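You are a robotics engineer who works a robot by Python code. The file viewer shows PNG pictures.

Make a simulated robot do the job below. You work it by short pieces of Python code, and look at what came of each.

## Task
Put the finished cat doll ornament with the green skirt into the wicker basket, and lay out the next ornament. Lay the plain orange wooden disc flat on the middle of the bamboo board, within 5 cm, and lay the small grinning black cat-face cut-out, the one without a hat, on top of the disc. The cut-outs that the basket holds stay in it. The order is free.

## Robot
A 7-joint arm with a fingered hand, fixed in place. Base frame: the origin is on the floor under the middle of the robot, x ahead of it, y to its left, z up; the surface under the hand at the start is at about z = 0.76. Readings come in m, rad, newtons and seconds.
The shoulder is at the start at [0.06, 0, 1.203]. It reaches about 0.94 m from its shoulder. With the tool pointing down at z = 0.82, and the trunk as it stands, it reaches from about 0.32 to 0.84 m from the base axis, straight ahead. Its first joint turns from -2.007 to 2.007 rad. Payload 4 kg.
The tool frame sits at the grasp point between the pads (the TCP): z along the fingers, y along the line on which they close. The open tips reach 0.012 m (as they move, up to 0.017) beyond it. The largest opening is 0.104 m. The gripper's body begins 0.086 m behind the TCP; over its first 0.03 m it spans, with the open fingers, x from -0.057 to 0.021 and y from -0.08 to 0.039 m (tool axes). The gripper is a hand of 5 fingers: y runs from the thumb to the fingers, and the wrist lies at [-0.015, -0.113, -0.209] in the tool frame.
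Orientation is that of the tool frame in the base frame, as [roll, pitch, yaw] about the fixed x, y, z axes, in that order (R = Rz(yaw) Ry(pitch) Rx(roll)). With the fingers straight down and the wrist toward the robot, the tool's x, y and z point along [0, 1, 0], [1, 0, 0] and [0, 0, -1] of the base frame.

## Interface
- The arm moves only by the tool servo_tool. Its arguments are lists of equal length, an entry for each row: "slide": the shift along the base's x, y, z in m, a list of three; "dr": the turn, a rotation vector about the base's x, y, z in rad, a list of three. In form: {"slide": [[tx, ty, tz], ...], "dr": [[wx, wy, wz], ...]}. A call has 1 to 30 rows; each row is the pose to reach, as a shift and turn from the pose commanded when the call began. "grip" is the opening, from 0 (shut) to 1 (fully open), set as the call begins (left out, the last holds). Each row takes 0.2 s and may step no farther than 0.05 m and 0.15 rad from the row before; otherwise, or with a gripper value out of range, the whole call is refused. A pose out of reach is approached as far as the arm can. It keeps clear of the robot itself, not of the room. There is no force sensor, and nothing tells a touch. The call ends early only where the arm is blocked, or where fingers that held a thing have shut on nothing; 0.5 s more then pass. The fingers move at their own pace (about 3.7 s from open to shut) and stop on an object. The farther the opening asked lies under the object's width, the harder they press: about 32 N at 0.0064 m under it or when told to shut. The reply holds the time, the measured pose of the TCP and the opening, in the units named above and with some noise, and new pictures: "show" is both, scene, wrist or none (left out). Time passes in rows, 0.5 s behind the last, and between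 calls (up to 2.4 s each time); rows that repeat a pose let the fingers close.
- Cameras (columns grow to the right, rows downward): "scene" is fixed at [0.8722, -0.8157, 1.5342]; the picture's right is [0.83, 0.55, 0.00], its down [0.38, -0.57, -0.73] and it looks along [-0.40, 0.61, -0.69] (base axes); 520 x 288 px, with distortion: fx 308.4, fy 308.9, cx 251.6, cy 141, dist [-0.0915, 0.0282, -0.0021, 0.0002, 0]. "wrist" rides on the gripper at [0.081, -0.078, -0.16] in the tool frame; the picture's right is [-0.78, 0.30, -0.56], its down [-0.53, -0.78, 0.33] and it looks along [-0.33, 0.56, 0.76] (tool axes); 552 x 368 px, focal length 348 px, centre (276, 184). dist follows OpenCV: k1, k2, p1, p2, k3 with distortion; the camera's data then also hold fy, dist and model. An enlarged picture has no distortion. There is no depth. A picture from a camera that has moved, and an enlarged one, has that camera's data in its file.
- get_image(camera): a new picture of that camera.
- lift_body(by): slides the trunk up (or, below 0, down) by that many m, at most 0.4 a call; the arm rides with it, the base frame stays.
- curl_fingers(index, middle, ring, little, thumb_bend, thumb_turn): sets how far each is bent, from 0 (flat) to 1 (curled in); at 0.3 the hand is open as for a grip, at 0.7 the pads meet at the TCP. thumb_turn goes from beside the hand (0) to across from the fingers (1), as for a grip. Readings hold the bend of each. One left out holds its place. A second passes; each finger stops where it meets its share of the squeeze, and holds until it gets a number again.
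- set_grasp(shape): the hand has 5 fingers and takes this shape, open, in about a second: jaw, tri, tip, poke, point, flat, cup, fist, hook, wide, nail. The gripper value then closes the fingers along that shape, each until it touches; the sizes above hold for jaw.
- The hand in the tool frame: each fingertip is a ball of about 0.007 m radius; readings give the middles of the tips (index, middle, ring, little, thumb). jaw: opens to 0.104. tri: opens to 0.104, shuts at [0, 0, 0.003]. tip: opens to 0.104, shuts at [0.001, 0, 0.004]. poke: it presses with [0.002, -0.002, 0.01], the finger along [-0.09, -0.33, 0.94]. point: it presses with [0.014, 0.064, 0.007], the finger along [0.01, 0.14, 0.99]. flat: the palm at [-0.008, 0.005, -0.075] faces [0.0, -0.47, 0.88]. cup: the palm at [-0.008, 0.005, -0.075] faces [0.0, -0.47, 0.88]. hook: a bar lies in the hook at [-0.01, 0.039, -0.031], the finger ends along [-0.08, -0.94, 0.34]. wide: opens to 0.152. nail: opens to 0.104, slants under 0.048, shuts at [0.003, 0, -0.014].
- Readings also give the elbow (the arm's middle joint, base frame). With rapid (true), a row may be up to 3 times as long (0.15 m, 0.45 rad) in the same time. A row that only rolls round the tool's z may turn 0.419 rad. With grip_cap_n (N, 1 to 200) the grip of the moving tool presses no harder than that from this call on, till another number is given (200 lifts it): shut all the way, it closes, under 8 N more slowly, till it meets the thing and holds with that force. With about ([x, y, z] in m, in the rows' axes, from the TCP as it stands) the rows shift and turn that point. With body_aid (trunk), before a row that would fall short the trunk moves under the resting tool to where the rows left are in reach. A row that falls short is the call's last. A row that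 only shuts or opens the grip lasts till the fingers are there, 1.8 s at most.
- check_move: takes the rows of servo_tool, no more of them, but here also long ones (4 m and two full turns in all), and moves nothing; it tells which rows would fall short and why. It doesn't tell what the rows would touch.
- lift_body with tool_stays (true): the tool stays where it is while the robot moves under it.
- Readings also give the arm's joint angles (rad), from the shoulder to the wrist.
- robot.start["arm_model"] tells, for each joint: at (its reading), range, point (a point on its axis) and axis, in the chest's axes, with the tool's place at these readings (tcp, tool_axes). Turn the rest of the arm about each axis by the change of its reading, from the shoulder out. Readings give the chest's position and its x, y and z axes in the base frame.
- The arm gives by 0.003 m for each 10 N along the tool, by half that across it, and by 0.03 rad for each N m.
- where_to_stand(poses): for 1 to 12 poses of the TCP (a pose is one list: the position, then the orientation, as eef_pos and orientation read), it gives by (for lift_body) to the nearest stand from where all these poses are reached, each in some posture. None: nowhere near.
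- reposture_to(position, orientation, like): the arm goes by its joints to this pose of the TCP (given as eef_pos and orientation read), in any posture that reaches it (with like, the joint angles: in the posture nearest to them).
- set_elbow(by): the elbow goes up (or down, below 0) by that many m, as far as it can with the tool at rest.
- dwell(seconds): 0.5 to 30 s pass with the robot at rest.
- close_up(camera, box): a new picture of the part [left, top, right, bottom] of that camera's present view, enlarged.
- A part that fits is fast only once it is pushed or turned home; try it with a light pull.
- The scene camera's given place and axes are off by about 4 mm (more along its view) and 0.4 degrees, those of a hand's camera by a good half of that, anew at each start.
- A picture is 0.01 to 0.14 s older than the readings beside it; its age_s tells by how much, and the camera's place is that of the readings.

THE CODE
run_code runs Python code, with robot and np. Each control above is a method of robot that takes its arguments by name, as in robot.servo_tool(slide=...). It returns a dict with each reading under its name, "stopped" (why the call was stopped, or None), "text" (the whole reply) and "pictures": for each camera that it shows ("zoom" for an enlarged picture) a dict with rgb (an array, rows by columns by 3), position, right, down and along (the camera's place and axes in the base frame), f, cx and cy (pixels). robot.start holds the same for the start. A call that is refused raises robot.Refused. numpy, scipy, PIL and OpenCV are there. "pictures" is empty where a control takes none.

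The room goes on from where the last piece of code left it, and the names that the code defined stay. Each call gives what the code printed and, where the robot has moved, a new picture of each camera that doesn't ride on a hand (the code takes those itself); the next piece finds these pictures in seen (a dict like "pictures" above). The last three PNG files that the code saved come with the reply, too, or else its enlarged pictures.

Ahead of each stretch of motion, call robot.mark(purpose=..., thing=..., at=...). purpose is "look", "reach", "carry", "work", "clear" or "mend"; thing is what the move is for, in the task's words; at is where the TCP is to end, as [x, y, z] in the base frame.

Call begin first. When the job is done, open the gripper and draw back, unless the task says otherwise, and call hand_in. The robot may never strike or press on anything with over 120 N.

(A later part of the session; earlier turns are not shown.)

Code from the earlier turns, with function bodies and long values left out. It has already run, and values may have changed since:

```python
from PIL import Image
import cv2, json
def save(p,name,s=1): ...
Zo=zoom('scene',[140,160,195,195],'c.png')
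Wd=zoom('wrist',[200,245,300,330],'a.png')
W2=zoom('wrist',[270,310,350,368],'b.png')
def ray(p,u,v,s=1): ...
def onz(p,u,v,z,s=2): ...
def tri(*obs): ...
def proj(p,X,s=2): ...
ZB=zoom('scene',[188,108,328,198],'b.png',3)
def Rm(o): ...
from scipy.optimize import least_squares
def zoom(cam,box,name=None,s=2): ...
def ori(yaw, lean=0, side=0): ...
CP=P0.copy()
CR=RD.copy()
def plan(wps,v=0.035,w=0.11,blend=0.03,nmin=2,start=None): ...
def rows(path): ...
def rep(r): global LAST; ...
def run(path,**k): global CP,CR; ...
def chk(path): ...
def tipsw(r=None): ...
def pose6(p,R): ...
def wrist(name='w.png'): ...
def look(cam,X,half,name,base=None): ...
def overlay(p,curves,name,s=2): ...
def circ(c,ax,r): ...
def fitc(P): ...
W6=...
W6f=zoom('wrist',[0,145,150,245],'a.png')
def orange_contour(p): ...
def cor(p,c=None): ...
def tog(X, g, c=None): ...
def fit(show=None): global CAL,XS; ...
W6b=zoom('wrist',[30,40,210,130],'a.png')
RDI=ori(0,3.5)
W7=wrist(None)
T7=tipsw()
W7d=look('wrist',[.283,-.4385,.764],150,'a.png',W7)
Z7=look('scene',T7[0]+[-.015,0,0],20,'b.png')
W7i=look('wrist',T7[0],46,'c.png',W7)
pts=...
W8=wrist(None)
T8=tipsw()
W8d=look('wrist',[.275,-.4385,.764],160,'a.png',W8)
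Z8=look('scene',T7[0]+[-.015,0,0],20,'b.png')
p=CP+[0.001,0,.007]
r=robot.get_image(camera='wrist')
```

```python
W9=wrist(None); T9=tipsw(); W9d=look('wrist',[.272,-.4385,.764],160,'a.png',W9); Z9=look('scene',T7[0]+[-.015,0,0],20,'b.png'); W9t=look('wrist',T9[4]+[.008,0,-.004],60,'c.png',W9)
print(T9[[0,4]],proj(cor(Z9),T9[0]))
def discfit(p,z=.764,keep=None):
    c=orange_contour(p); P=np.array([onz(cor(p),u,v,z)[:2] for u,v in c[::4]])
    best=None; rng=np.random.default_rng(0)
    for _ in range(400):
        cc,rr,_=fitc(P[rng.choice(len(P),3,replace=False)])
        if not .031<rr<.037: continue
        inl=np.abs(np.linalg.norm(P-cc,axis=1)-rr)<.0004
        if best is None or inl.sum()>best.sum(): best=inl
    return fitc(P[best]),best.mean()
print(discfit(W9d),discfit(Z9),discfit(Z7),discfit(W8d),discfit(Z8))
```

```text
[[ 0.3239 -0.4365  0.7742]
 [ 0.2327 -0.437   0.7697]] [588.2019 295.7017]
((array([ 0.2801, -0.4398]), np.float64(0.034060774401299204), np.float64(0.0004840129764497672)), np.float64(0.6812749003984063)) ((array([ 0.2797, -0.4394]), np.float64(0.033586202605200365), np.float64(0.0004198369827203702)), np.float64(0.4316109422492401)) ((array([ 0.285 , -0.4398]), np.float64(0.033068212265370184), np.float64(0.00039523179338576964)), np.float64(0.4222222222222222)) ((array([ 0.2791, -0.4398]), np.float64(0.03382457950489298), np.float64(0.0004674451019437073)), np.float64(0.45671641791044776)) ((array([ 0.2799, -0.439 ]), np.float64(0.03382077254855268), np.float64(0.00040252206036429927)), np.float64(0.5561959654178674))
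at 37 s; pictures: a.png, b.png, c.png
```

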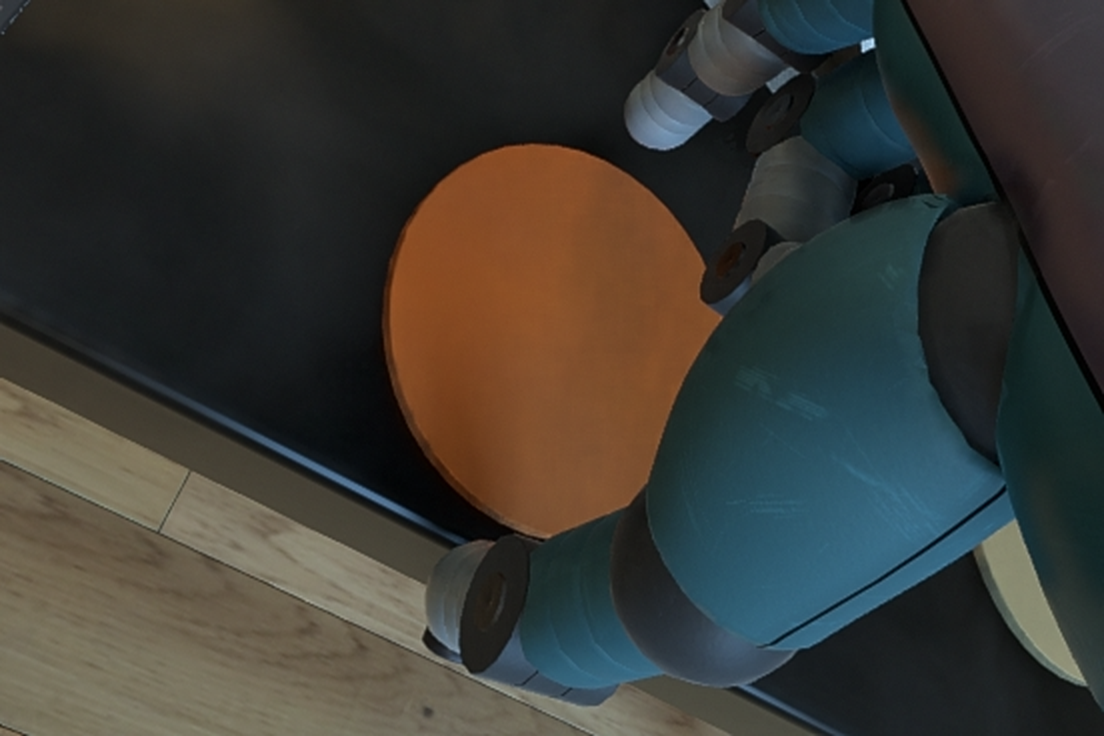

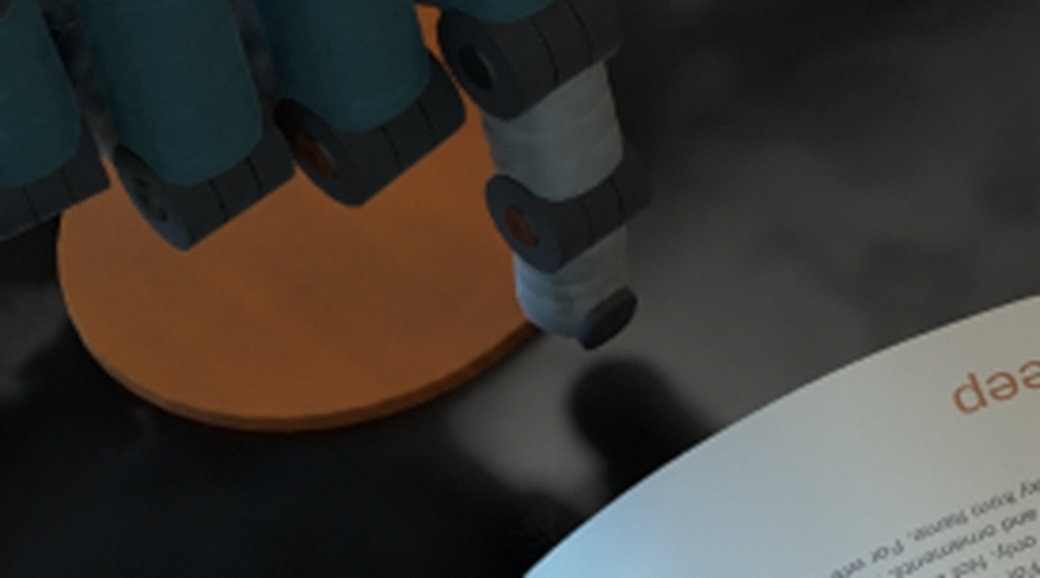

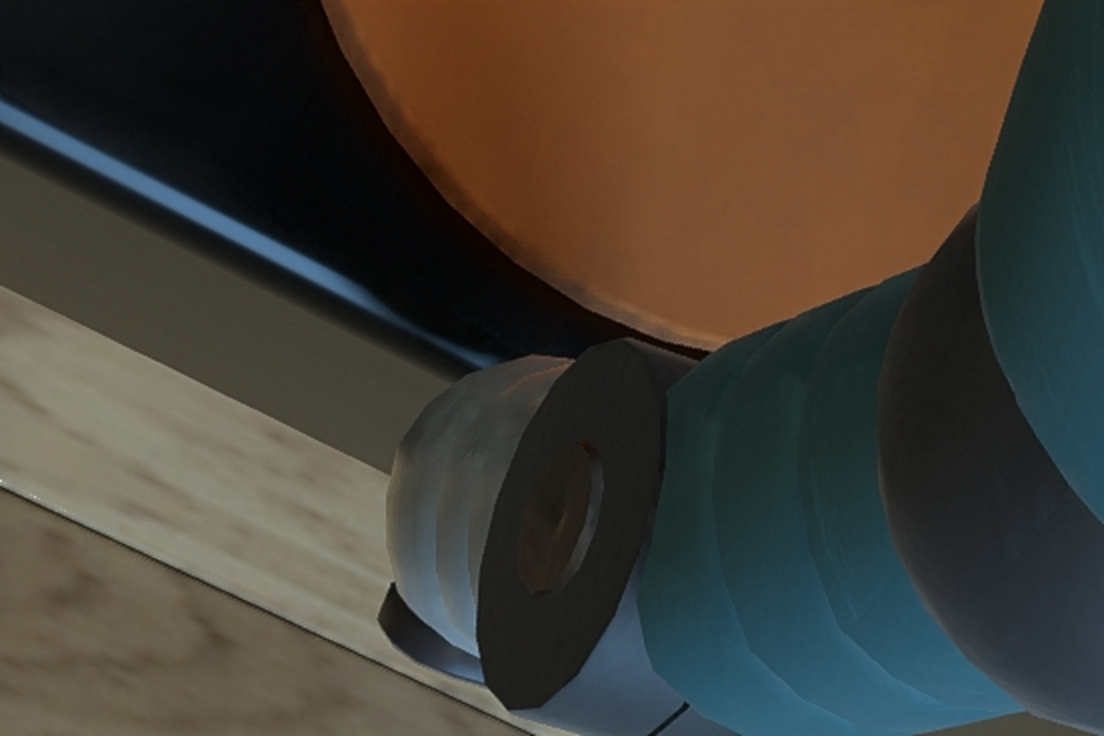

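```python
for z in (.761,.78,.80): print(z,[onz(cor(W6),u,v,z) for u,v in [(462,245),(578,402),(510,225),(560,265)]],[onz(cor(Zo),u,v,z) for u,v in [(535,560),(700,425),(905,352)]])
print([onz(cor(W9t),u,v,.760) for u,v in [(0,135),(300,300)]])
```

```text
0.761 [array([ 0.3848, -0.4065,  0.761 ]), array([ 0.353 , -0.4794,  0.761 ]), array([ 0.4097, -0.4205,  0.761 ]), array([ 0.4087, -0.4488,  0.761 ])] [array([ 0.3405, -0.4722,  0.761 ]), array([ 0.3441, -0.4307,  0.761 ]), array([ 0.3653, -0.3948,  0.761 ])]
0.78 [array([ 0.3688, -0.403 ,  0.78  ]), array([ 0.3397, -0.4696,  0.78  ]), array([ 0.3915, -0.4159,  0.78  ]), array([ 0.3906, -0.4416,  0.78  ])] [array([ 0.3536, -0.4805,  0.78  ]), array([ 0.3571, -0.4401,  0.78  ]), array([ 0.3778, -0.4051,  0.78  ])]
0.8 [array([ 0.352 , -0.3994,  0.8   ]), array([ 0.3258, -0.4592,  0.8   ]), array([ 0.3724, -0.4109,  0.8   ]), array([ 0.3716, -0.4341,  0.8   ])] [array([ 0.3674, -0.4894,  0.8   ]), array([ 0.3708, -0.45  ,  0.8   ]), array([ 0.3909, -0.4159,  0.8   ])]
[array([ 0.2403, -0.4041,  0.76  ]), array([ 0.2396, -0.4237,  0.76  ])]
at 37 s; pictures: none, as the robot has not moved
```

```python
run(plan([([.278,-.4388,.787],RDI)]))
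rep(robot.set_grasp(shape='tri'))
run(plan([([.278,-.4388,.7665],RDI)],v=0.008),grip=0.77)
W10=wrist(None); T10=tipsw(); W10d=look('wrist',[.272,-.4385,.764],160,'a.png',W10); Z10=look('scene',T7[0]+[-.015,0,0],20,'b.png'); W10i=look('wrist',T10[:2].mean(0),50,'c.png',W10)
print(T10[[0,1,4]],discfit(W10d))
```

```text
t 38.2 stop None pos [0.2755, -0.4402, 0.7875] err [-0.0025 -0.0014  0.0005] rot [-0.001  -0.0035 -0.0008] gap 0.0765 bend [0.41, 0.93, 0.95, 0.96, 0.41, 1.0]
 tips [[0.0001, 0.0458, 0.0047], [-0.0094, -0.0042, -0.0472], [-0.0252, -0.0076, -0.055], [-0.0363, -0.0096, -0.0623], [-0.0003, -0.0455, 0.0033]]
 q [1.958, 1.496, 0.812, 1.517, -0.325, 0.38, -1.48] elbow [-0.0738, -0.3206, 1.2284] chest [0.0007, -0.0012, 1.2031]
t 39.1 stop None pos [0.2757, -0.4398, 0.7878] err [-0.0023 -0.001   0.0008] rot [ 0.001  -0.0035  0.0012] gap 0.0942 bend [0.31, 0.33, 0.95, 0.96, 0.36, 0.98]
 tips [[0.0074, 0.0579, 0.0031], [-0.0091, 0.0557, 0.0045], [-0.0252, -0.0076, -0.055], [-0.0363, -0.0096, -0.0623], [-0.0005, -0.0593, 0.0013]]
 q [1.958, 1.496, 0.812, 1.517, -0.325, 0.38, -1.48] elbow [-0.0738, -0.3206, 1.2284] chest [0.0008, -0.0012, 1.2031]
t 40.8 stop None pos [0.2762, -0.4387, 0.7692] err [-0.0018  0.0001  0.0027] rot [-0.001  -0.0055 -0.0008] gap 0.0817 bend [0.39, 0.39, 0.95, 0.96, 0.38, 0.99]
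 tips [[0.0081, 0.0471, 0.0044], [-0.0092, 0.0474, 0.0034], [-0.0252, -0.0076, -0.055], [-0.0366, -0.0085, -0.0623], [-0.0004, -0.0483, 0.0031]]
 q [1.951, 1.546, 0.805, 1.478, -0.335, 0.375, -1.503] elbow [-0.0696, -0.3241, 1.2129] chest [0.0006, -0.0011, 1.2032]
[[ 0.3235 -0.4306  0.7679]
 [ 0.3237 -0.4479  0.769 ]
 [ 0.2282 -0.4391  0.7629]] ((array([ 0.2796, -0.44  ]), np.float64(0.033837946620897), np.float64(0.00044457046230136216)), np.float64(0.7549407114624506))
at 41 s; pictures: scene, a.png, b.png, c.png
```

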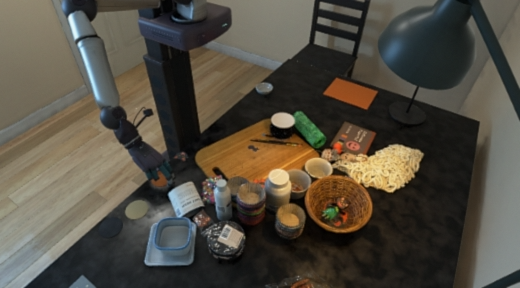

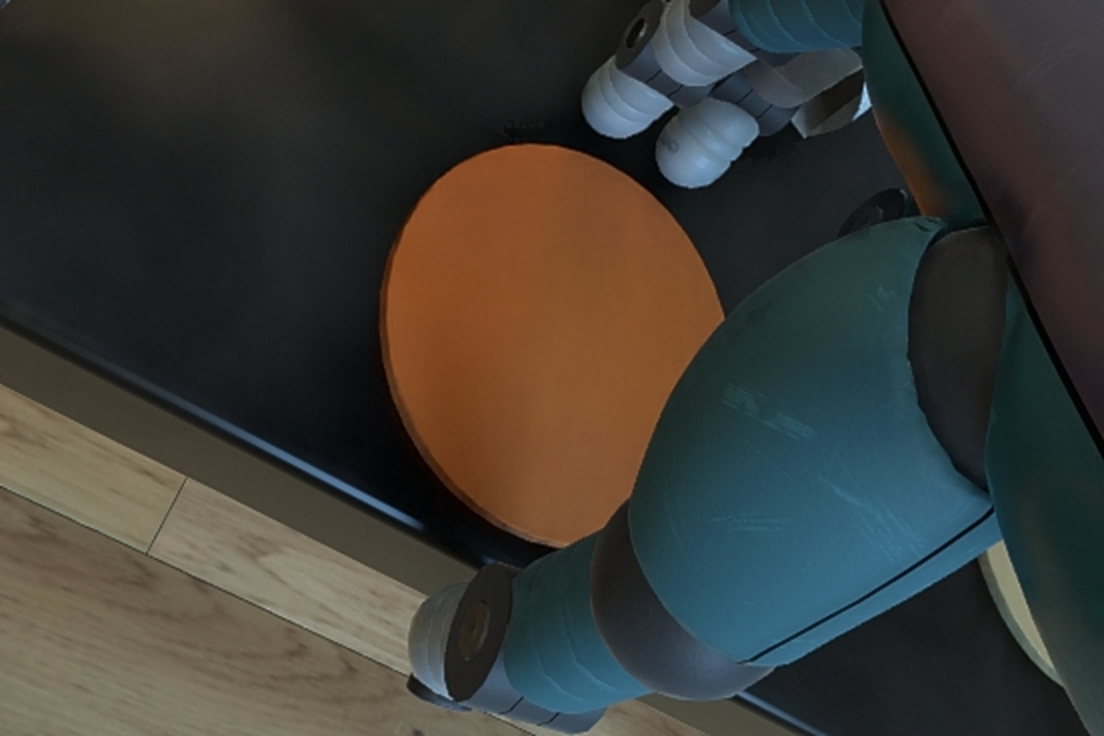

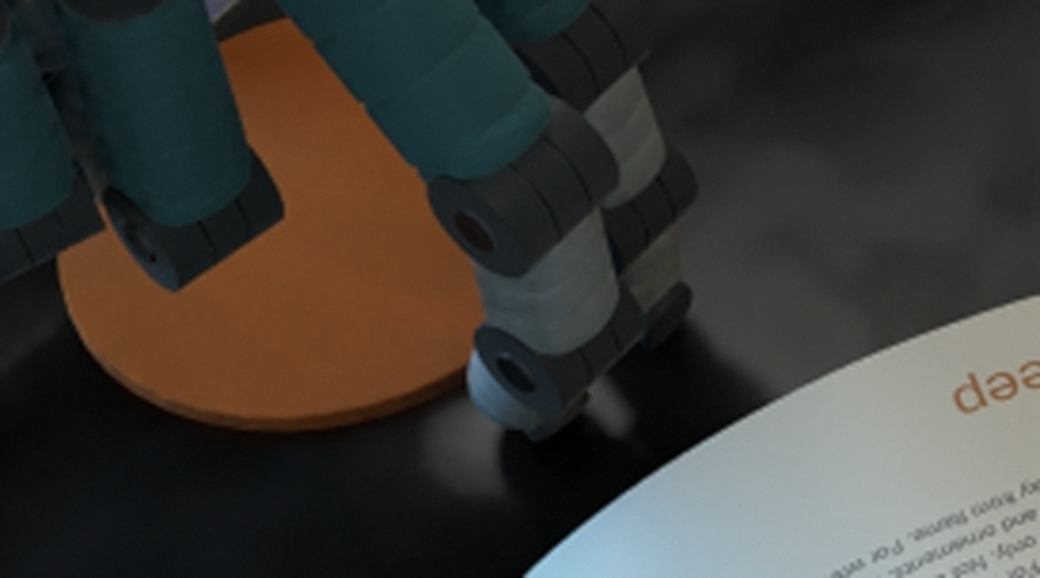

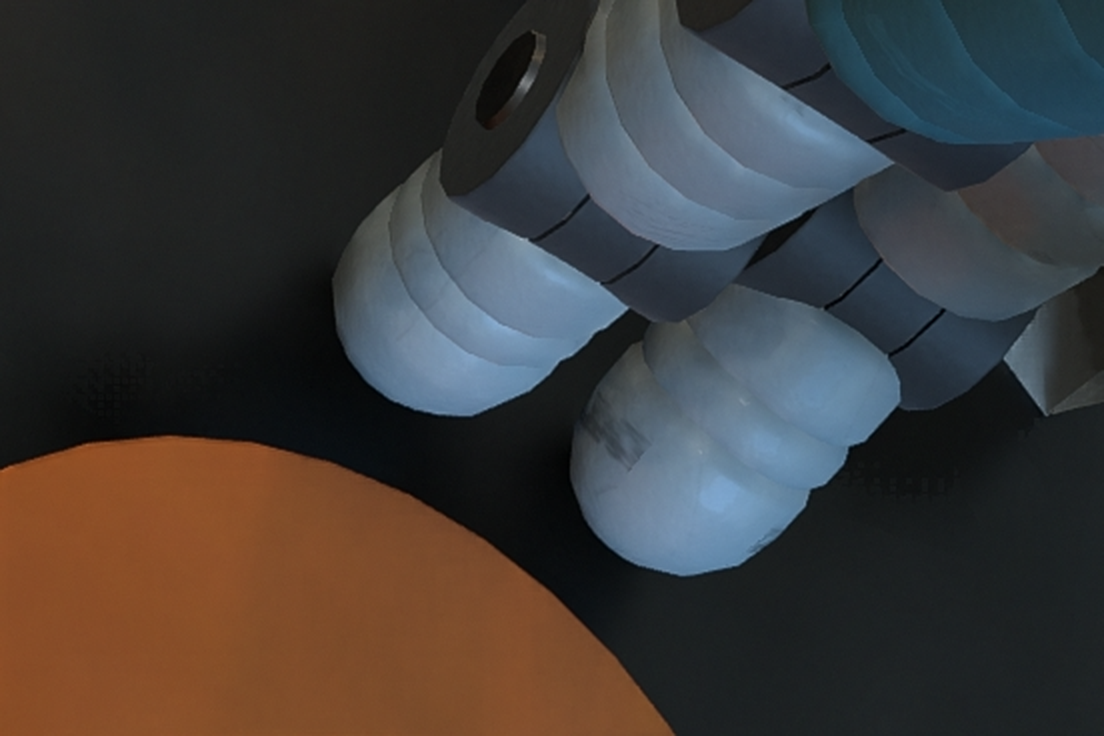

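```python
p=CP+[-.002,0,-.0004]
run([(p,CR)]*5,grip=0.60,grip_cap_n=5)
W11=wrist(None); T11=tipsw(); W11d=look('wrist',[.272,-.4385,.764],160,'a.png',W11); Z11=look('scene',T7[0]+[-.03,0,0],22,'b.png'); W11i=look('wrist',T11[:2].mean(0),50,'c.png',W11)
print(T11[[0,1,4]],discfit(W11d))
```

```text
t 42.4 stop None pos [0.2722, -0.4395, 0.7691] err [-0.0038 -0.0007  0.003 ] rot [ 0.     -0.0055  0.0002] gap 0.0617 bend [0.47, 0.46, 0.99, 1.0, 0.46, 1.0]
 tips [[0.009, 0.0359, 0.0038], [-0.0093, 0.039, 0.003], [-0.0251, -0.0075, -0.0614], [-0.0363, -0.0069, -0.0681], [-0.0009, -0.0392, 0.003]]
 q [1.958, 1.548, 0.806, 1.478, -0.335, 0.38, -1.506] elbow [-0.0715, -0.3238, 1.2124] chest [0.0002, -0.0009, 1.2032]
[[ 0.3083 -0.4305  0.7677]
 [ 0.3113 -0.4488  0.7687]
 [ 0.2333 -0.4404  0.7635]] ((array([ 0.2747, -0.4418]), np.float64(0.034256285666428604), np.float64(0.0004052794673648982)), np.float64(0.5247148288973384))
at 42 s; pictures: scene, a.png, b.png, c.png
```

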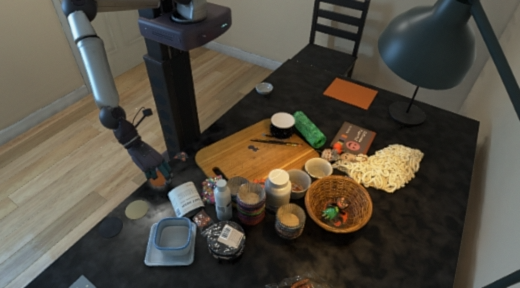

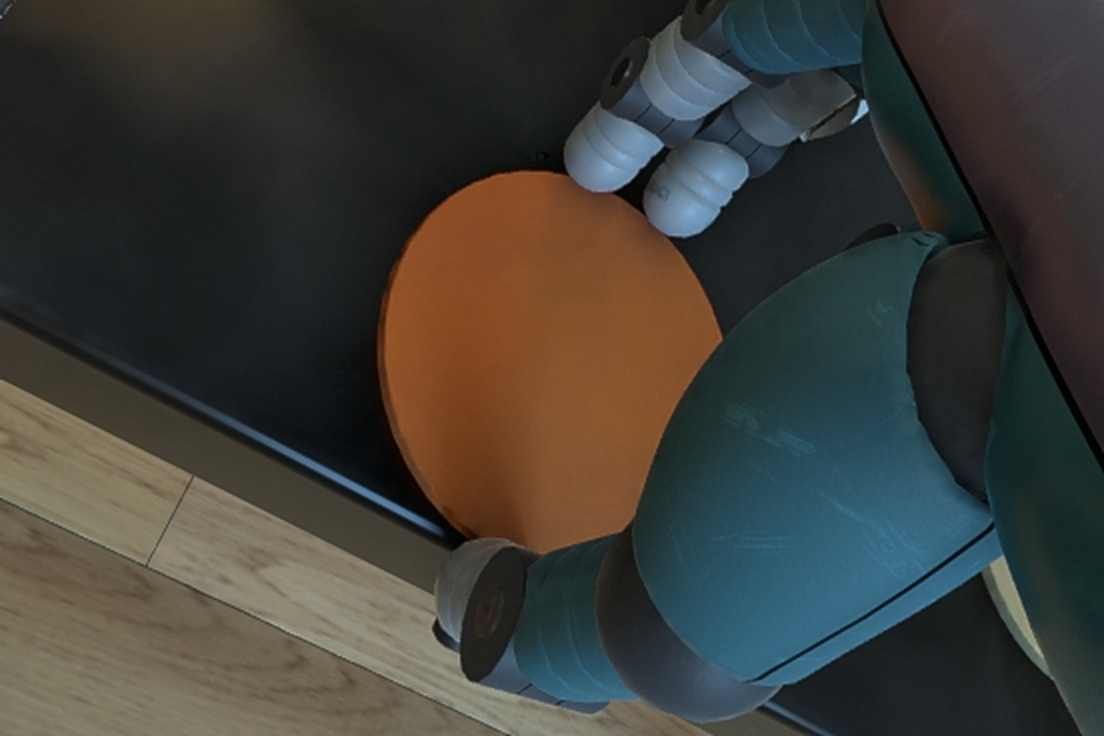

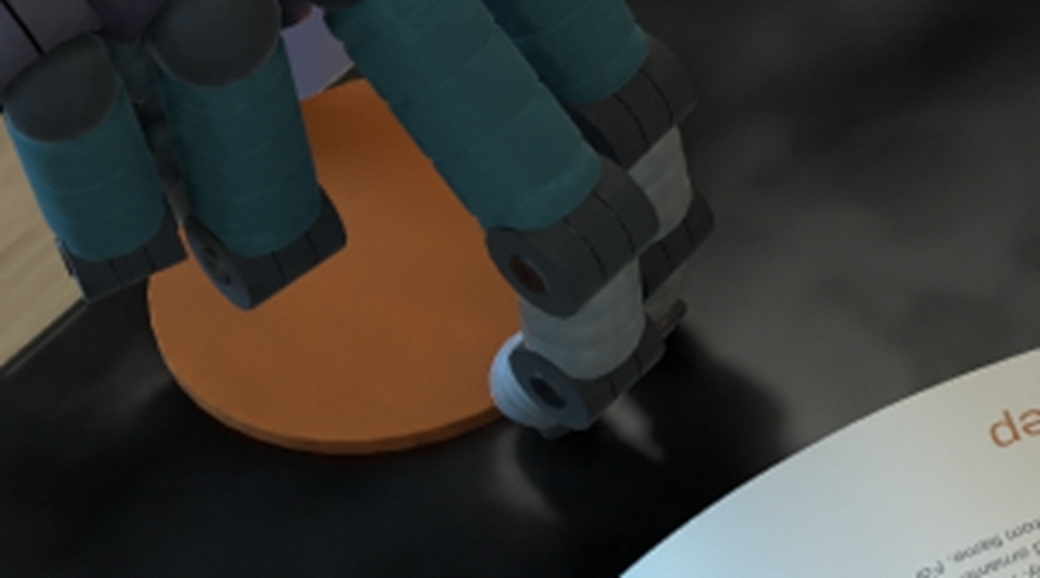

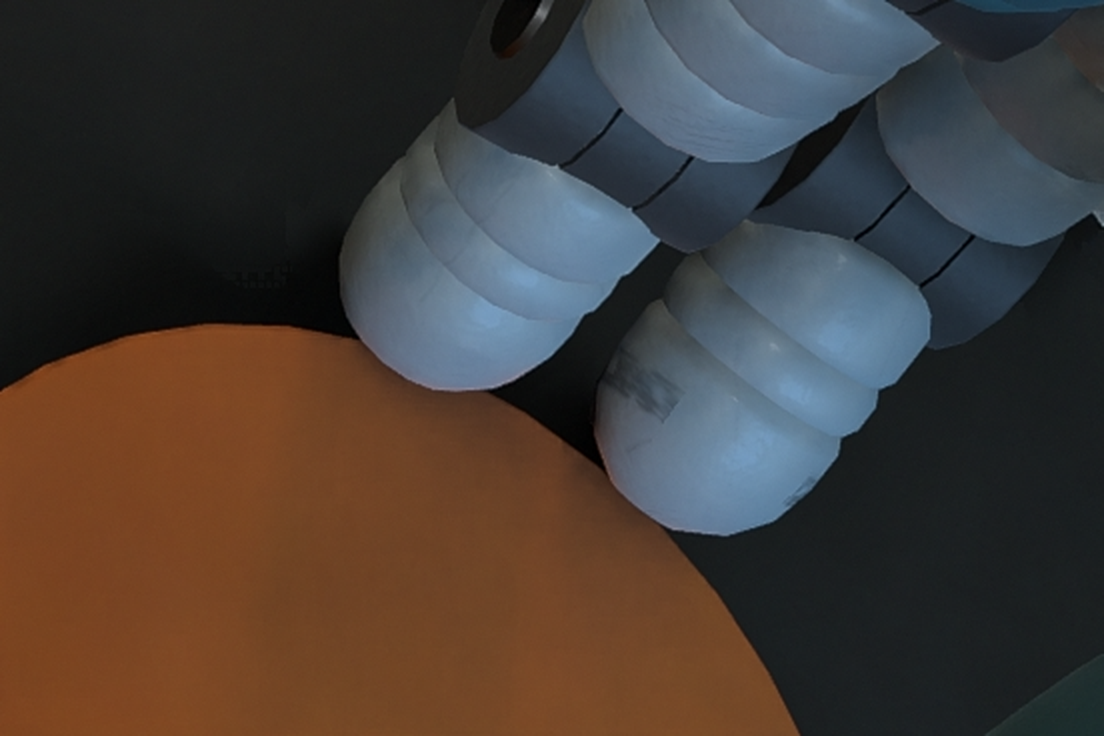

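```python
(c,rr,_),_=discfit(W11d)
for z in (.7675,.7685,.7695):
    print(z,[(onz(cor(W11i),u,v,z),round(np.linalg.norm(onz(cor(W11i),u,v,z)[:2]-c)-rr,4)) for u,v in [(462,270),(716,414)]])
print([np.linalg.norm(onz(cor(W11i),u,v,.764)[:2]-c) for u,v in [(220,323),(358,338),(495,395),(605,470),(665,527),(760,660)]])
X=onz(cor(W11d),474,583,.7635); print('thumb',X,np.linalg.norm(X[:2]-c)-rr)
print('ball r',120/2/W11i['f']*((T11[0]-W11i['position'])@W11i['along']))
print(discfit(Z11))
print(tri((cor(W11i),716,414,2),(cor(Z11),533,385,2)))
# disc thickness
A=onz(cor(Z9),285,417,.764); print([ (t,proj(cor(Z9),A-[0,0,t])) for t in (.002,.003,.004)])
Z11b=look('scene',T11[1],14,'a.png'); W11t=look('wrist',T11[4]+[.005,0,0],46,'b.png',W11)
```

```text
0.7675 [(array([ 0.3126, -0.4327,  0.7675]), np.float64(0.0047)), (array([ 0.3144, -0.451 ,  0.7675]), np.float64(0.0065))]
0.7685 [(array([ 0.3118, -0.4322,  0.7685]), np.float64(0.0041)), (array([ 0.3136, -0.4505,  0.7685]), np.float64(0.0056))]
0.7695 [(array([ 0.311 , -0.4318,  0.7695]), np.float64(0.0034)), (array([ 0.3127, -0.4499,  0.7695]), np.float64(0.0047))]
[np.float64(0.0345489956405294), np.float64(0.03468169959090158), np.float64(0.03464417359790028), np.float64(0.03480839910344644), np.float64(0.034860906024983415), np.float64(0.03454030261669125)]
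thumb [ 0.2355 -0.438   0.7635] 0.005074984637174373
ball r 0.006601383498917955
((array([ 0.2745, -0.4402]), np.float64(0.0339246301837736), np.float64(0.0003853103307637565)), np.float64(0.40273037542662116))
(array([ 0.3121, -0.4497,  0.7702]), [0.0002, 0.0002])
[(0.002, array([287.939 , 427.0249])), (0.003, array([289.572 , 432.0576])), (0.004, array([291.2027, 437.0833]))]
at 42 s; pictures: a.png, b.png
```

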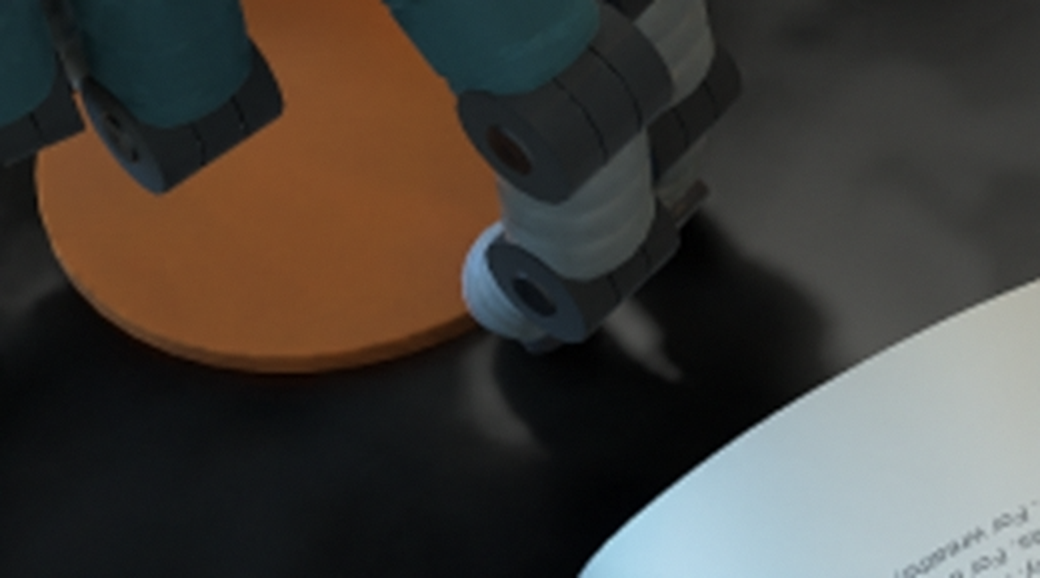

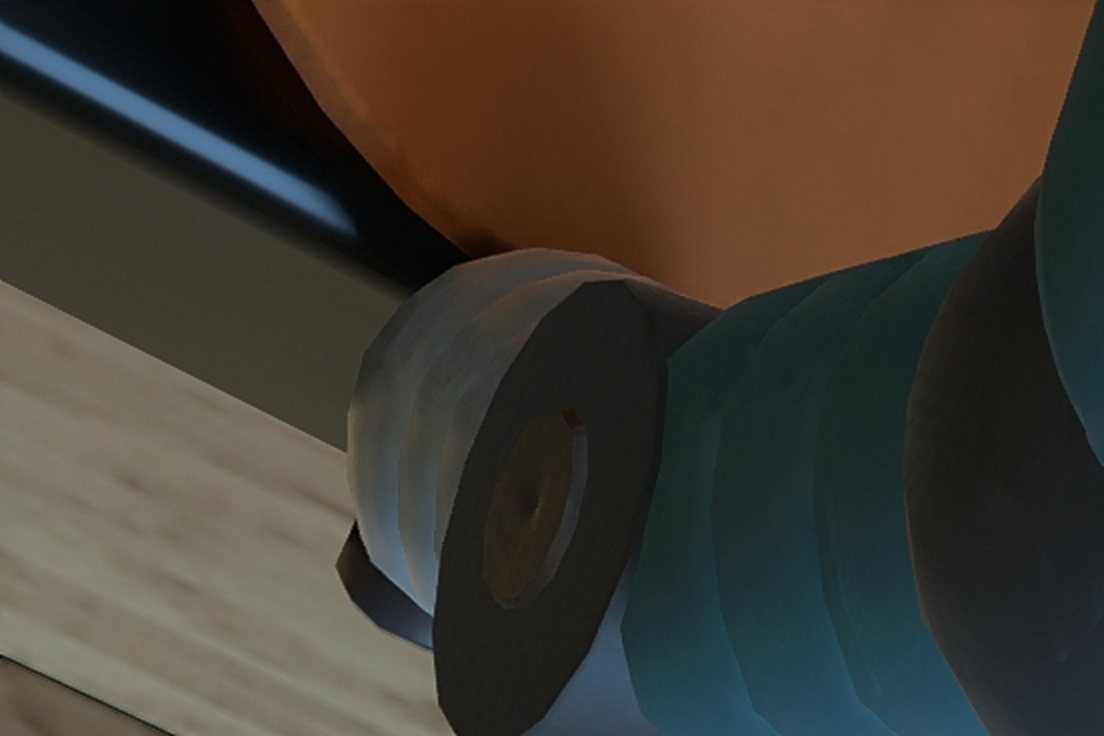

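```python
r=run([(CP,CR)]*2,grip=0.565,grip_cap_n=5)
if r['finger_gap']>0.0598:
    robot.mark(purpose='carry',thing='plain orange wooden disc to the middle of the bamboo board',at=[.502,-.213,.785])
    run([(CP+[0,0,d],CR) for d in (.003,.008,.016)])
W12=wrist(None); T12=tipsw(); W12d=look('wrist',CP+[0,0,-.004],160,'a.png',W12); Z12=look('scene',T7[0]+[-.03,0,0],22,'b.png'); W12i=look('wrist',T12[:2].mean(0),50,'c.png',W12)
print(T12[[0,1,4]])
```

```text
t 43.0 stop None pos [0.2722, -0.4396, 0.7693] err [-0.0038 -0.0008  0.0032] rot [ 0.     -0.0055  0.0002] gap 0.0607 bend [0.47, 0.47, 1.0, 1.0, 0.46, 1.0]
 tips [[0.009, 0.0359, 0.0038], [-0.008, 0.0382, 0.003], [-0.0252, -0.0052, -0.0628], [-0.0374, -0.0063, -0.068], [-0.0009, -0.0392, 0.003]]
 q [1.957, 1.548, 0.806, 1.478, -0.335, 0.379, -1.506] elbow [-0.0724, -0.3225, 1.2109] chest [0.0002, -0.0009, 1.2032]
t 44.2 stop None pos [0.2743, -0.4396, 0.7826] err [-0.0017 -0.0008  0.0005] rot [ 0.001  -0.0025  0.0002] gap 0.0567 bend [0.5, 0.46, 0.98, 0.99, 0.48, 1.0]
 tips [[0.0081, 0.0342, 0.0036], [-0.0084, 0.0393, 0.0039], [-0.0239, -0.0061, -0.0589], [-0.037, -0.0086, -0.0658], [-0.0003, -0.0348, 0.0021]]
 q [1.958, 1.511, 0.808, 1.506, -0.328, 0.38, -1.489] elbow [-0.0722, -0.3224, 1.2222] chest [0.0008, -0.0012, 1.2031]
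[[ 0.3087 -0.4315  0.7812]
 [ 0.3138 -0.448   0.7812]
 [ 0.2397 -0.4399  0.7783]]
at 44 s; pictures: scene, a.png, b.png, c.png
```

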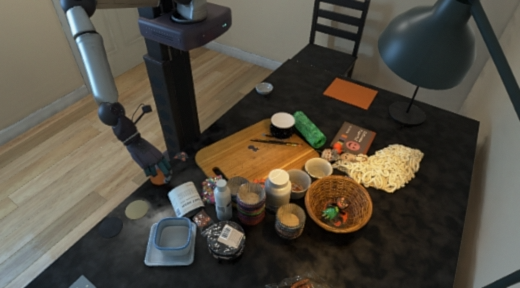

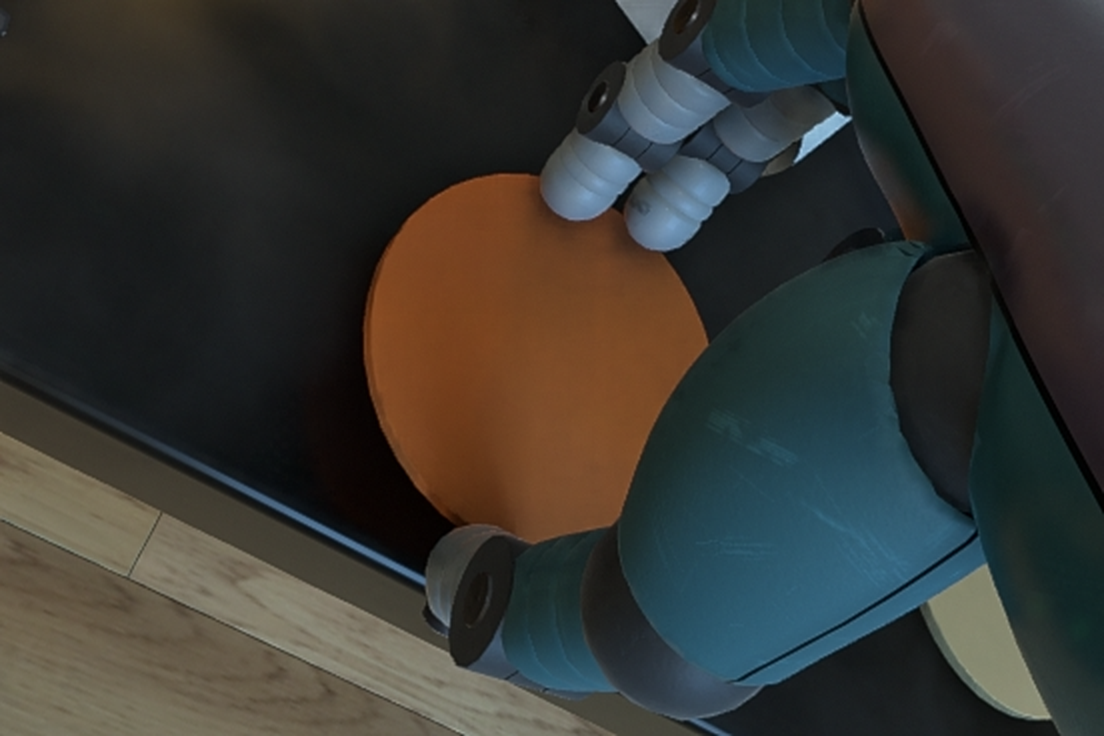

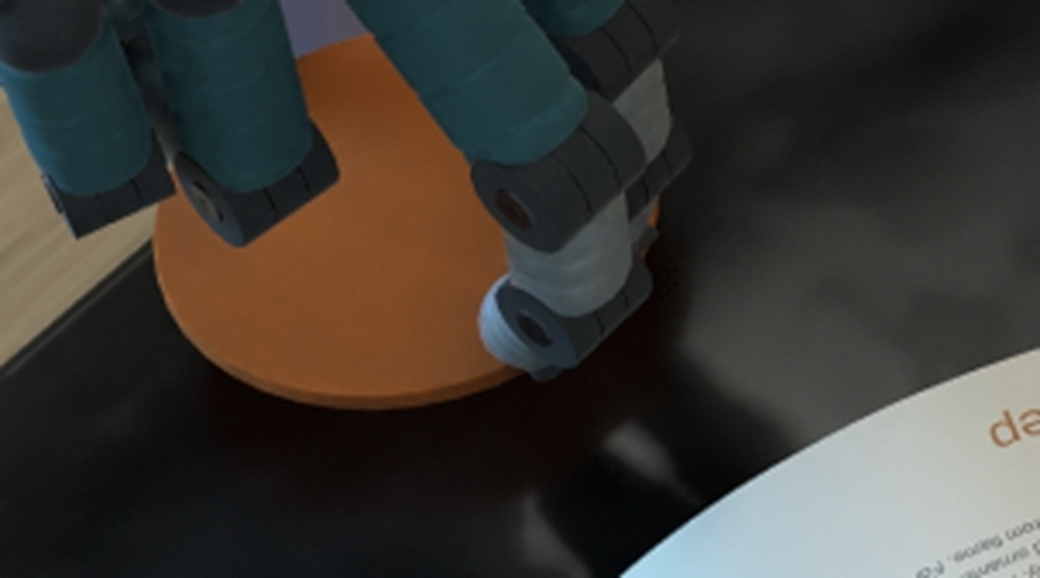

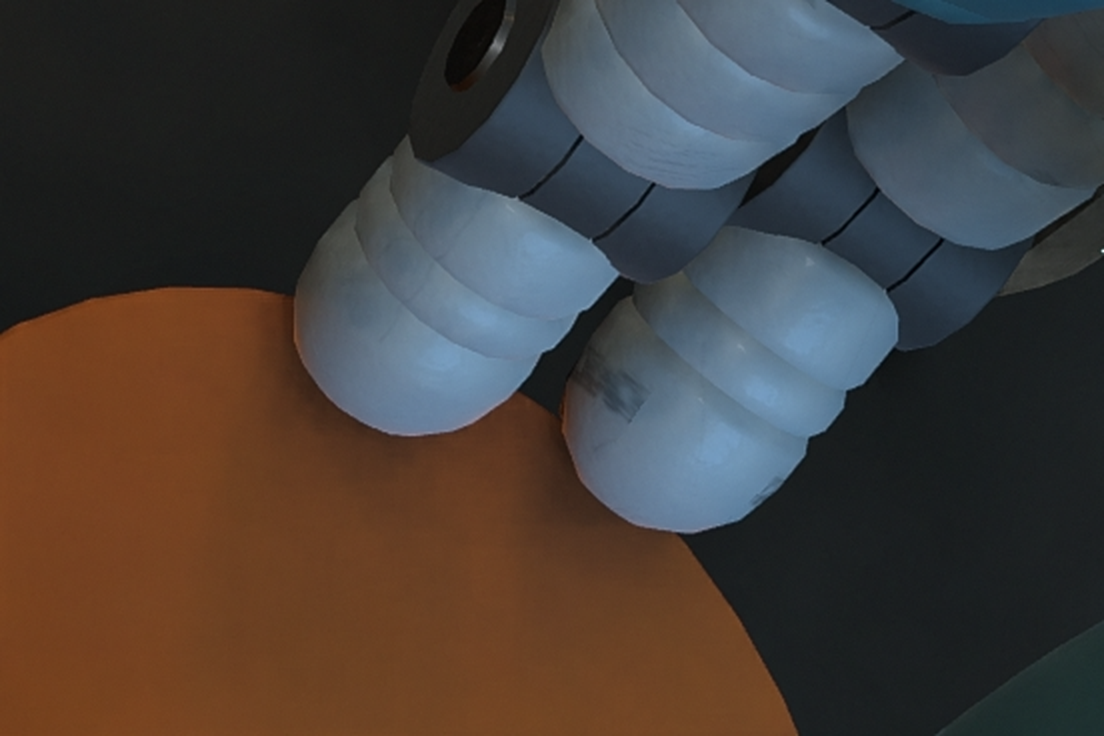

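```python
def disc3d(pics,x0,R=.034):
    cs=[]
    for p in pics:
        c=orange_contour(p)[::6]; q=cor(p); cs.append((q['position'],np.array([ray(q,u,v,2)[1] for u,v in c])))
    def res(x):
        n=np.array([x[3],x[4],1]); n/=np.linalg.norm(n); out=[]
        for o,D in cs:
            e=[]
            for dz in ((0,-.0015)):
                C=x[:3]+dz*n; X=o+D*(((C-o)@n)/(D@n))[:,None]; e.append(np.linalg.norm(X-C,axis=1)-R)
            out.append(np.min(e,axis=0))
        return np.concatenate(out)
    x=np.array(x0,float)
    for fs in (.002,.0008,.0003): x=least_squares(res,x,loss='cauchy',f_scale=fs,x_scale=[.001]*3+[.03]*2).x
    return x,(np.abs(res(x))<.0004).mean()
print(disc3d([W11d,Z11],[.275,-.44,.764,0,0]))
for z,t in ((.768,.2),(.774,0)): print(disc3d([W12d,Z12],[.28,-.44,z,t,0]))
Z12b=look('scene',T12[1],14,'a.png')
```

```text
(array([ 0.2749, -0.4405,  0.7647,  0.0301,  0.0532]), np.float64(0.24258760107816713))
(array([ 0.2795, -0.4397,  0.7763,  0.0445,  0.0529]), np.float64(0.38563829787234044))
(array([ 0.2795, -0.4397,  0.7763,  0.0445,  0.0529]), np.float64(0.38563829787234044))
at 44 s; pictures: a.png
```

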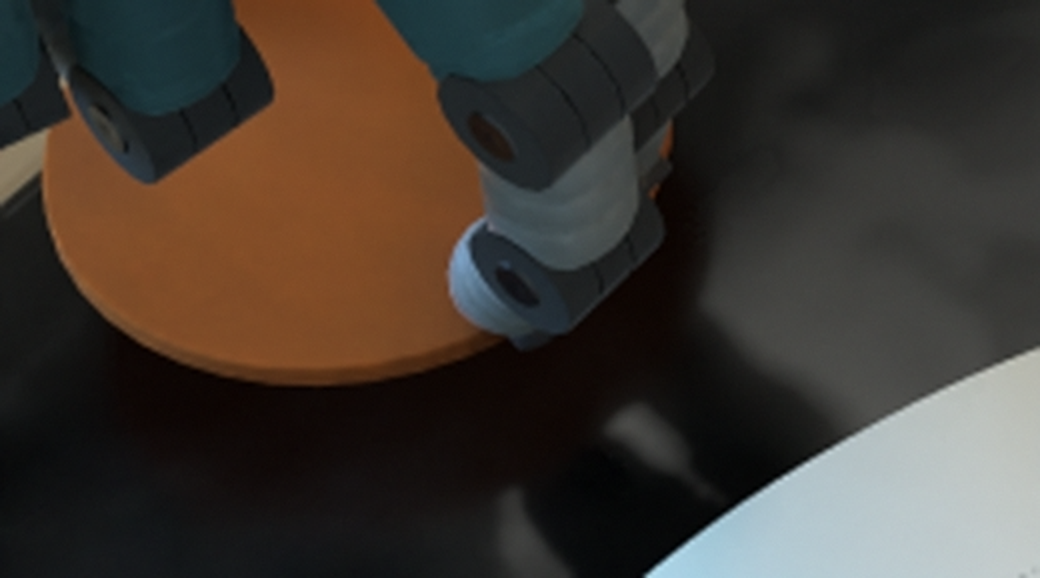

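```python
B=lambda u,v: onz(cor(ZB),u,v,0.773,3)[:2]
ne=[B(230,400),B(830,118)]; t=ne[1]-ne[0]; t/=np.linalg.norm(t); n=np.array([t[1],-t[0]])
fe=[onz(cor(Wd),u,v,0.773)[:2] for u,v in [(605,10),(805,248)]]+[onz(cor(W2),u,v,0.773)[:2] for u,v in [(745,250),(935,480)]]
le=[B(1140,255),B(1320,402)]; re_=[onz(cor(W6b),u,v,.773)[:2] for u,v in [(560,365),(1050,155)]]
print([x@n for x in ne],[x@n for x in fe],[x@t for x in le],[x@t for x in re_])
BC=n*(np.mean(ne,0)@n+np.mean(fe,0)@n)/2+t*(np.mean(le,0)@t+np.mean(re_,0)@t)/2; print('board centre',BC)
tg=np.array([.502,-.213]); print('off',np.linalg.norm(tg-BC),'cat',[np.linalg.norm(B(u,v)-tg) for u,v in [(793,395),(752,420),(728,410)]])
RP=ori(0,2)
run(plan([([.287,-.425,.797],RDI),([.30,-.355,.799],RDI),([.385,-.265,.799],RDI),([.4985,-.212,.797],RP),([.4985,-.212,.7835],RP)],v=0.024,blend=0.012))
W13=wrist(None); T13=tipsw(); W13d=look('wrist',CP+[0,0,-.004],170,'a.png',W13); Z13=look('scene',CP,24,'b.png')
print(T13[[0,1,4]])
```

```text
[np.float64(0.38329940916961913), np.float64(0.38329940916961913)] [np.float64(0.6701744930976665), np.float64(0.6706015330188134), np.float64(0.6697551978018821), np.float64(0.6696312928984071)] [np.float64(0.17540126866441377), np.float64(0.17490809469340818)] [np.float64(-0.18733881206086794), np.float64(-0.1874010439311228)]
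board centre [ 0.4908 -0.1912]
off 0.024510713723555993 cat [np.float64(0.06126815603367656), np.float64(0.04787675835700138), np.float64(0.054518480575448294)]
t 48.9 stop None pos [0.4957, -0.2143, 0.7862] err [-0.0028 -0.0023  0.0027] rot [-0.      0.0023  0.0002] gap 0.0573 bend [0.49, 0.46, 0.96, 0.97, 0.48, 1.0]
 tips [[0.0081, 0.0342, 0.0036], [-0.0084, 0.0393, 0.0039], [-0.0253, -0.0072, -0.0577], [-0.0367, -0.0078, -0.0627], [0.0, -0.036, 0.0033]]
 q [1.166, 1.351, 0.623, 1.775, 0.016, -0.279, -1.134] elbow [0.1945, -0.3119, 1.2775] chest [0.0011, -0.0015, 1.2028]
[[ 0.53   -0.2062  0.7837]
 [ 0.5351 -0.2227  0.7836]
 [ 0.4598 -0.2143  0.7817]]
at 49 s; pictures: scene, a.png, b.png
```

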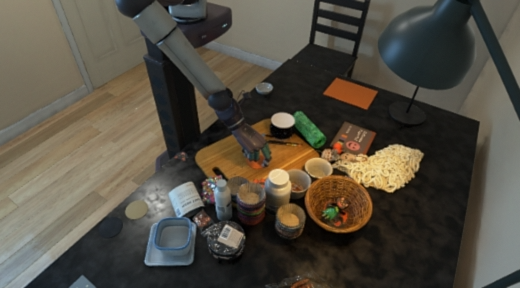

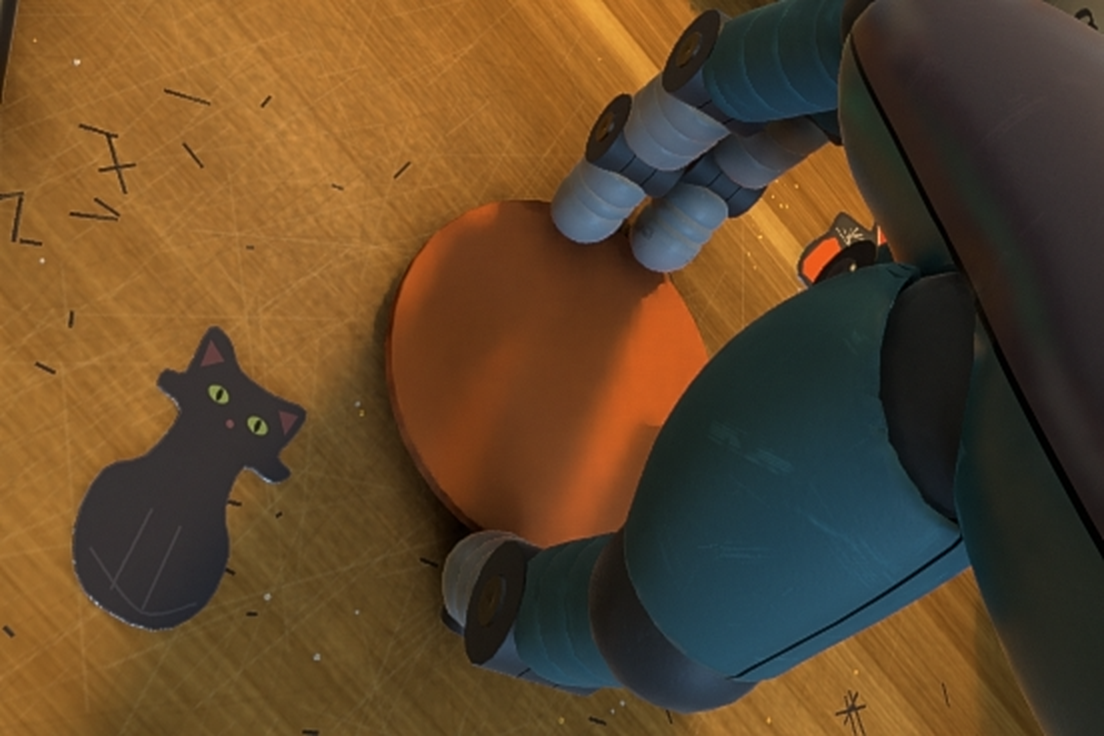

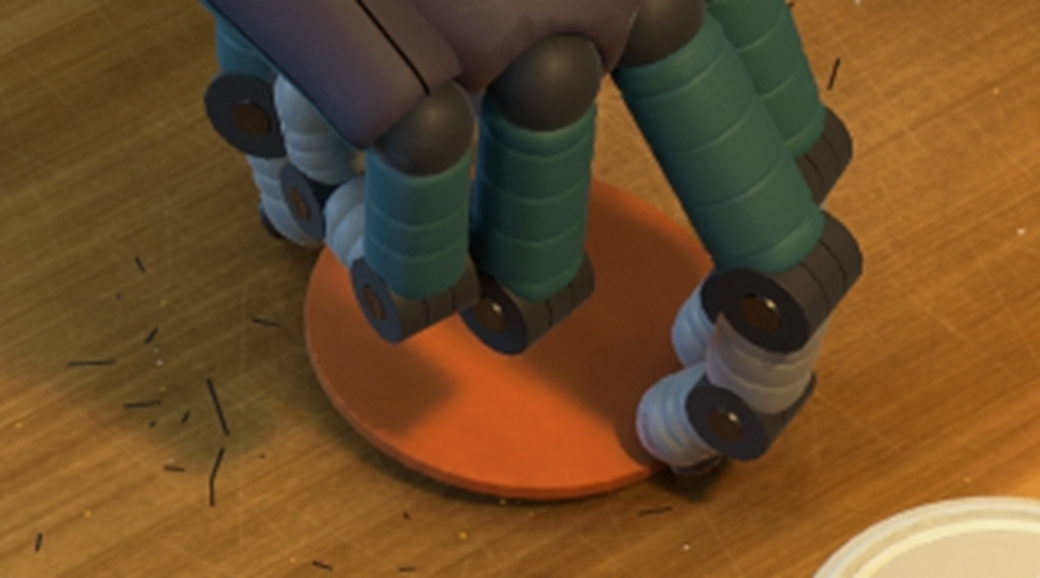

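```python
run([(CP+[0,0,-.0012],CR)])
robot.mark(purpose='clear',thing='plain orange wooden disc',at=[.485,-.218,.835])
run([(CP,CR)],grip=0.76)
run(plan([([.4985,-.212,.815],RP),([.485,-.218,.835],ori(-6,0))],v=0.025,blend=0.01))
W14=wrist(None); W14d=look('wrist',[.5,-.213,.776],150,'a.png',W14); Z14=look('scene',[.5,-.213,.776],30,'b.png')
def ortho(p,c,half,z,N=800):
    q=cor(p); g=np.linspace(half,-half,N); X,Y=np.meshgrid(c[0]+g,c[1]+g,indexing='ij')
    D=np.stack([X,Y,np.full_like(X,z)],-1)-q['position']; w=D@q['along']
    return cv2.remap(p['rgb'],(q['cx']+q['f']*(D@q['right'])/w-.5).astype('f4'),(q['cy']+q['f']*(D@q['down'])/w-.5).astype('f4'),cv2.INTER_CUBIC)
Zf=look('scene',[.263,-.328,.762],14,None)
o1=ortho(Zf,[.263,-.328],.04,.7622); o2=ortho(W6f,[.263,-.328],.04,.7622)
Image.fromarray(np.clip(np.hstack([o1,o2]).astype(float)*1.6,0,255).astype('u1')).save('c.png')
```

```text
t 49.4 stop None pos [0.4976, -0.2144, 0.7856] err [-0.0009 -0.0024  0.0033] rot [-0.      0.0023  0.0002] gap 0.0573 bend [0.5, 0.46, 0.96, 0.97, 0.48, 1.0]
 tips [[0.0081, 0.0342, 0.0036], [-0.0091, 0.0385, 0.0037], [-0.0253, -0.0072, -0.0577], [-0.0367, -0.0078, -0.0627], [0.0, -0.036, 0.0033]]
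 q [1.166, 1.353, 0.623, 1.773, 0.016, -0.279, -1.134] elbow [0.1923, -0.3144, 1.2758] chest [0.0011, -0.0014, 1.2029]
t 50.8 stop None pos [0.4962, -0.2128, 0.7843] err [-0.0023 -0.0008  0.002 ] rot [-0.      0.0023  0.0002] gap 0.0778 bend [0.39, 0.4, 0.95, 0.96, 0.41, 0.98]
 tips [[0.009, 0.0468, 0.0039], [-0.0088, 0.0456, 0.0032], [-0.0243, -0.0068, -0.0548], [-0.0373, -0.0079, -0.0615], [-0.0004, -0.0482, 0.0027]]
 q [1.166, 1.356, 0.621, 1.772, 0.014, -0.279, -1.136] elbow [0.1941, -0.3138, 1.2783] chest [0.0012, -0.0015, 1.2028]
t 52.3 stop None pos [0.4832, -0.2206, 0.8365] err [-0.0018 -0.0026  0.0015] rot [-0.0018  0.0018 -0.0011] gap 0.0772 bend [0.39, 0.4, 0.95, 0.96, 0.41, 0.99]
 tips [[0.009, 0.0468, 0.0039], [-0.0088, 0.0456, 0.0032], [-0.0246, -0.0076, -0.0545], [-0.0356, -0.0093, -0.0621], [-0.0003, -0.0466, 0.0032]]
 q [1.143, 1.164, 0.6, 1.89, 0.195, -0.291, -1.1] elbow [0.1942, -0.2925, 1.3407] chest [0.0011, -0.0013, 1.2033]
at 52 s; pictures: scene, a.png, b.png, c.png
```

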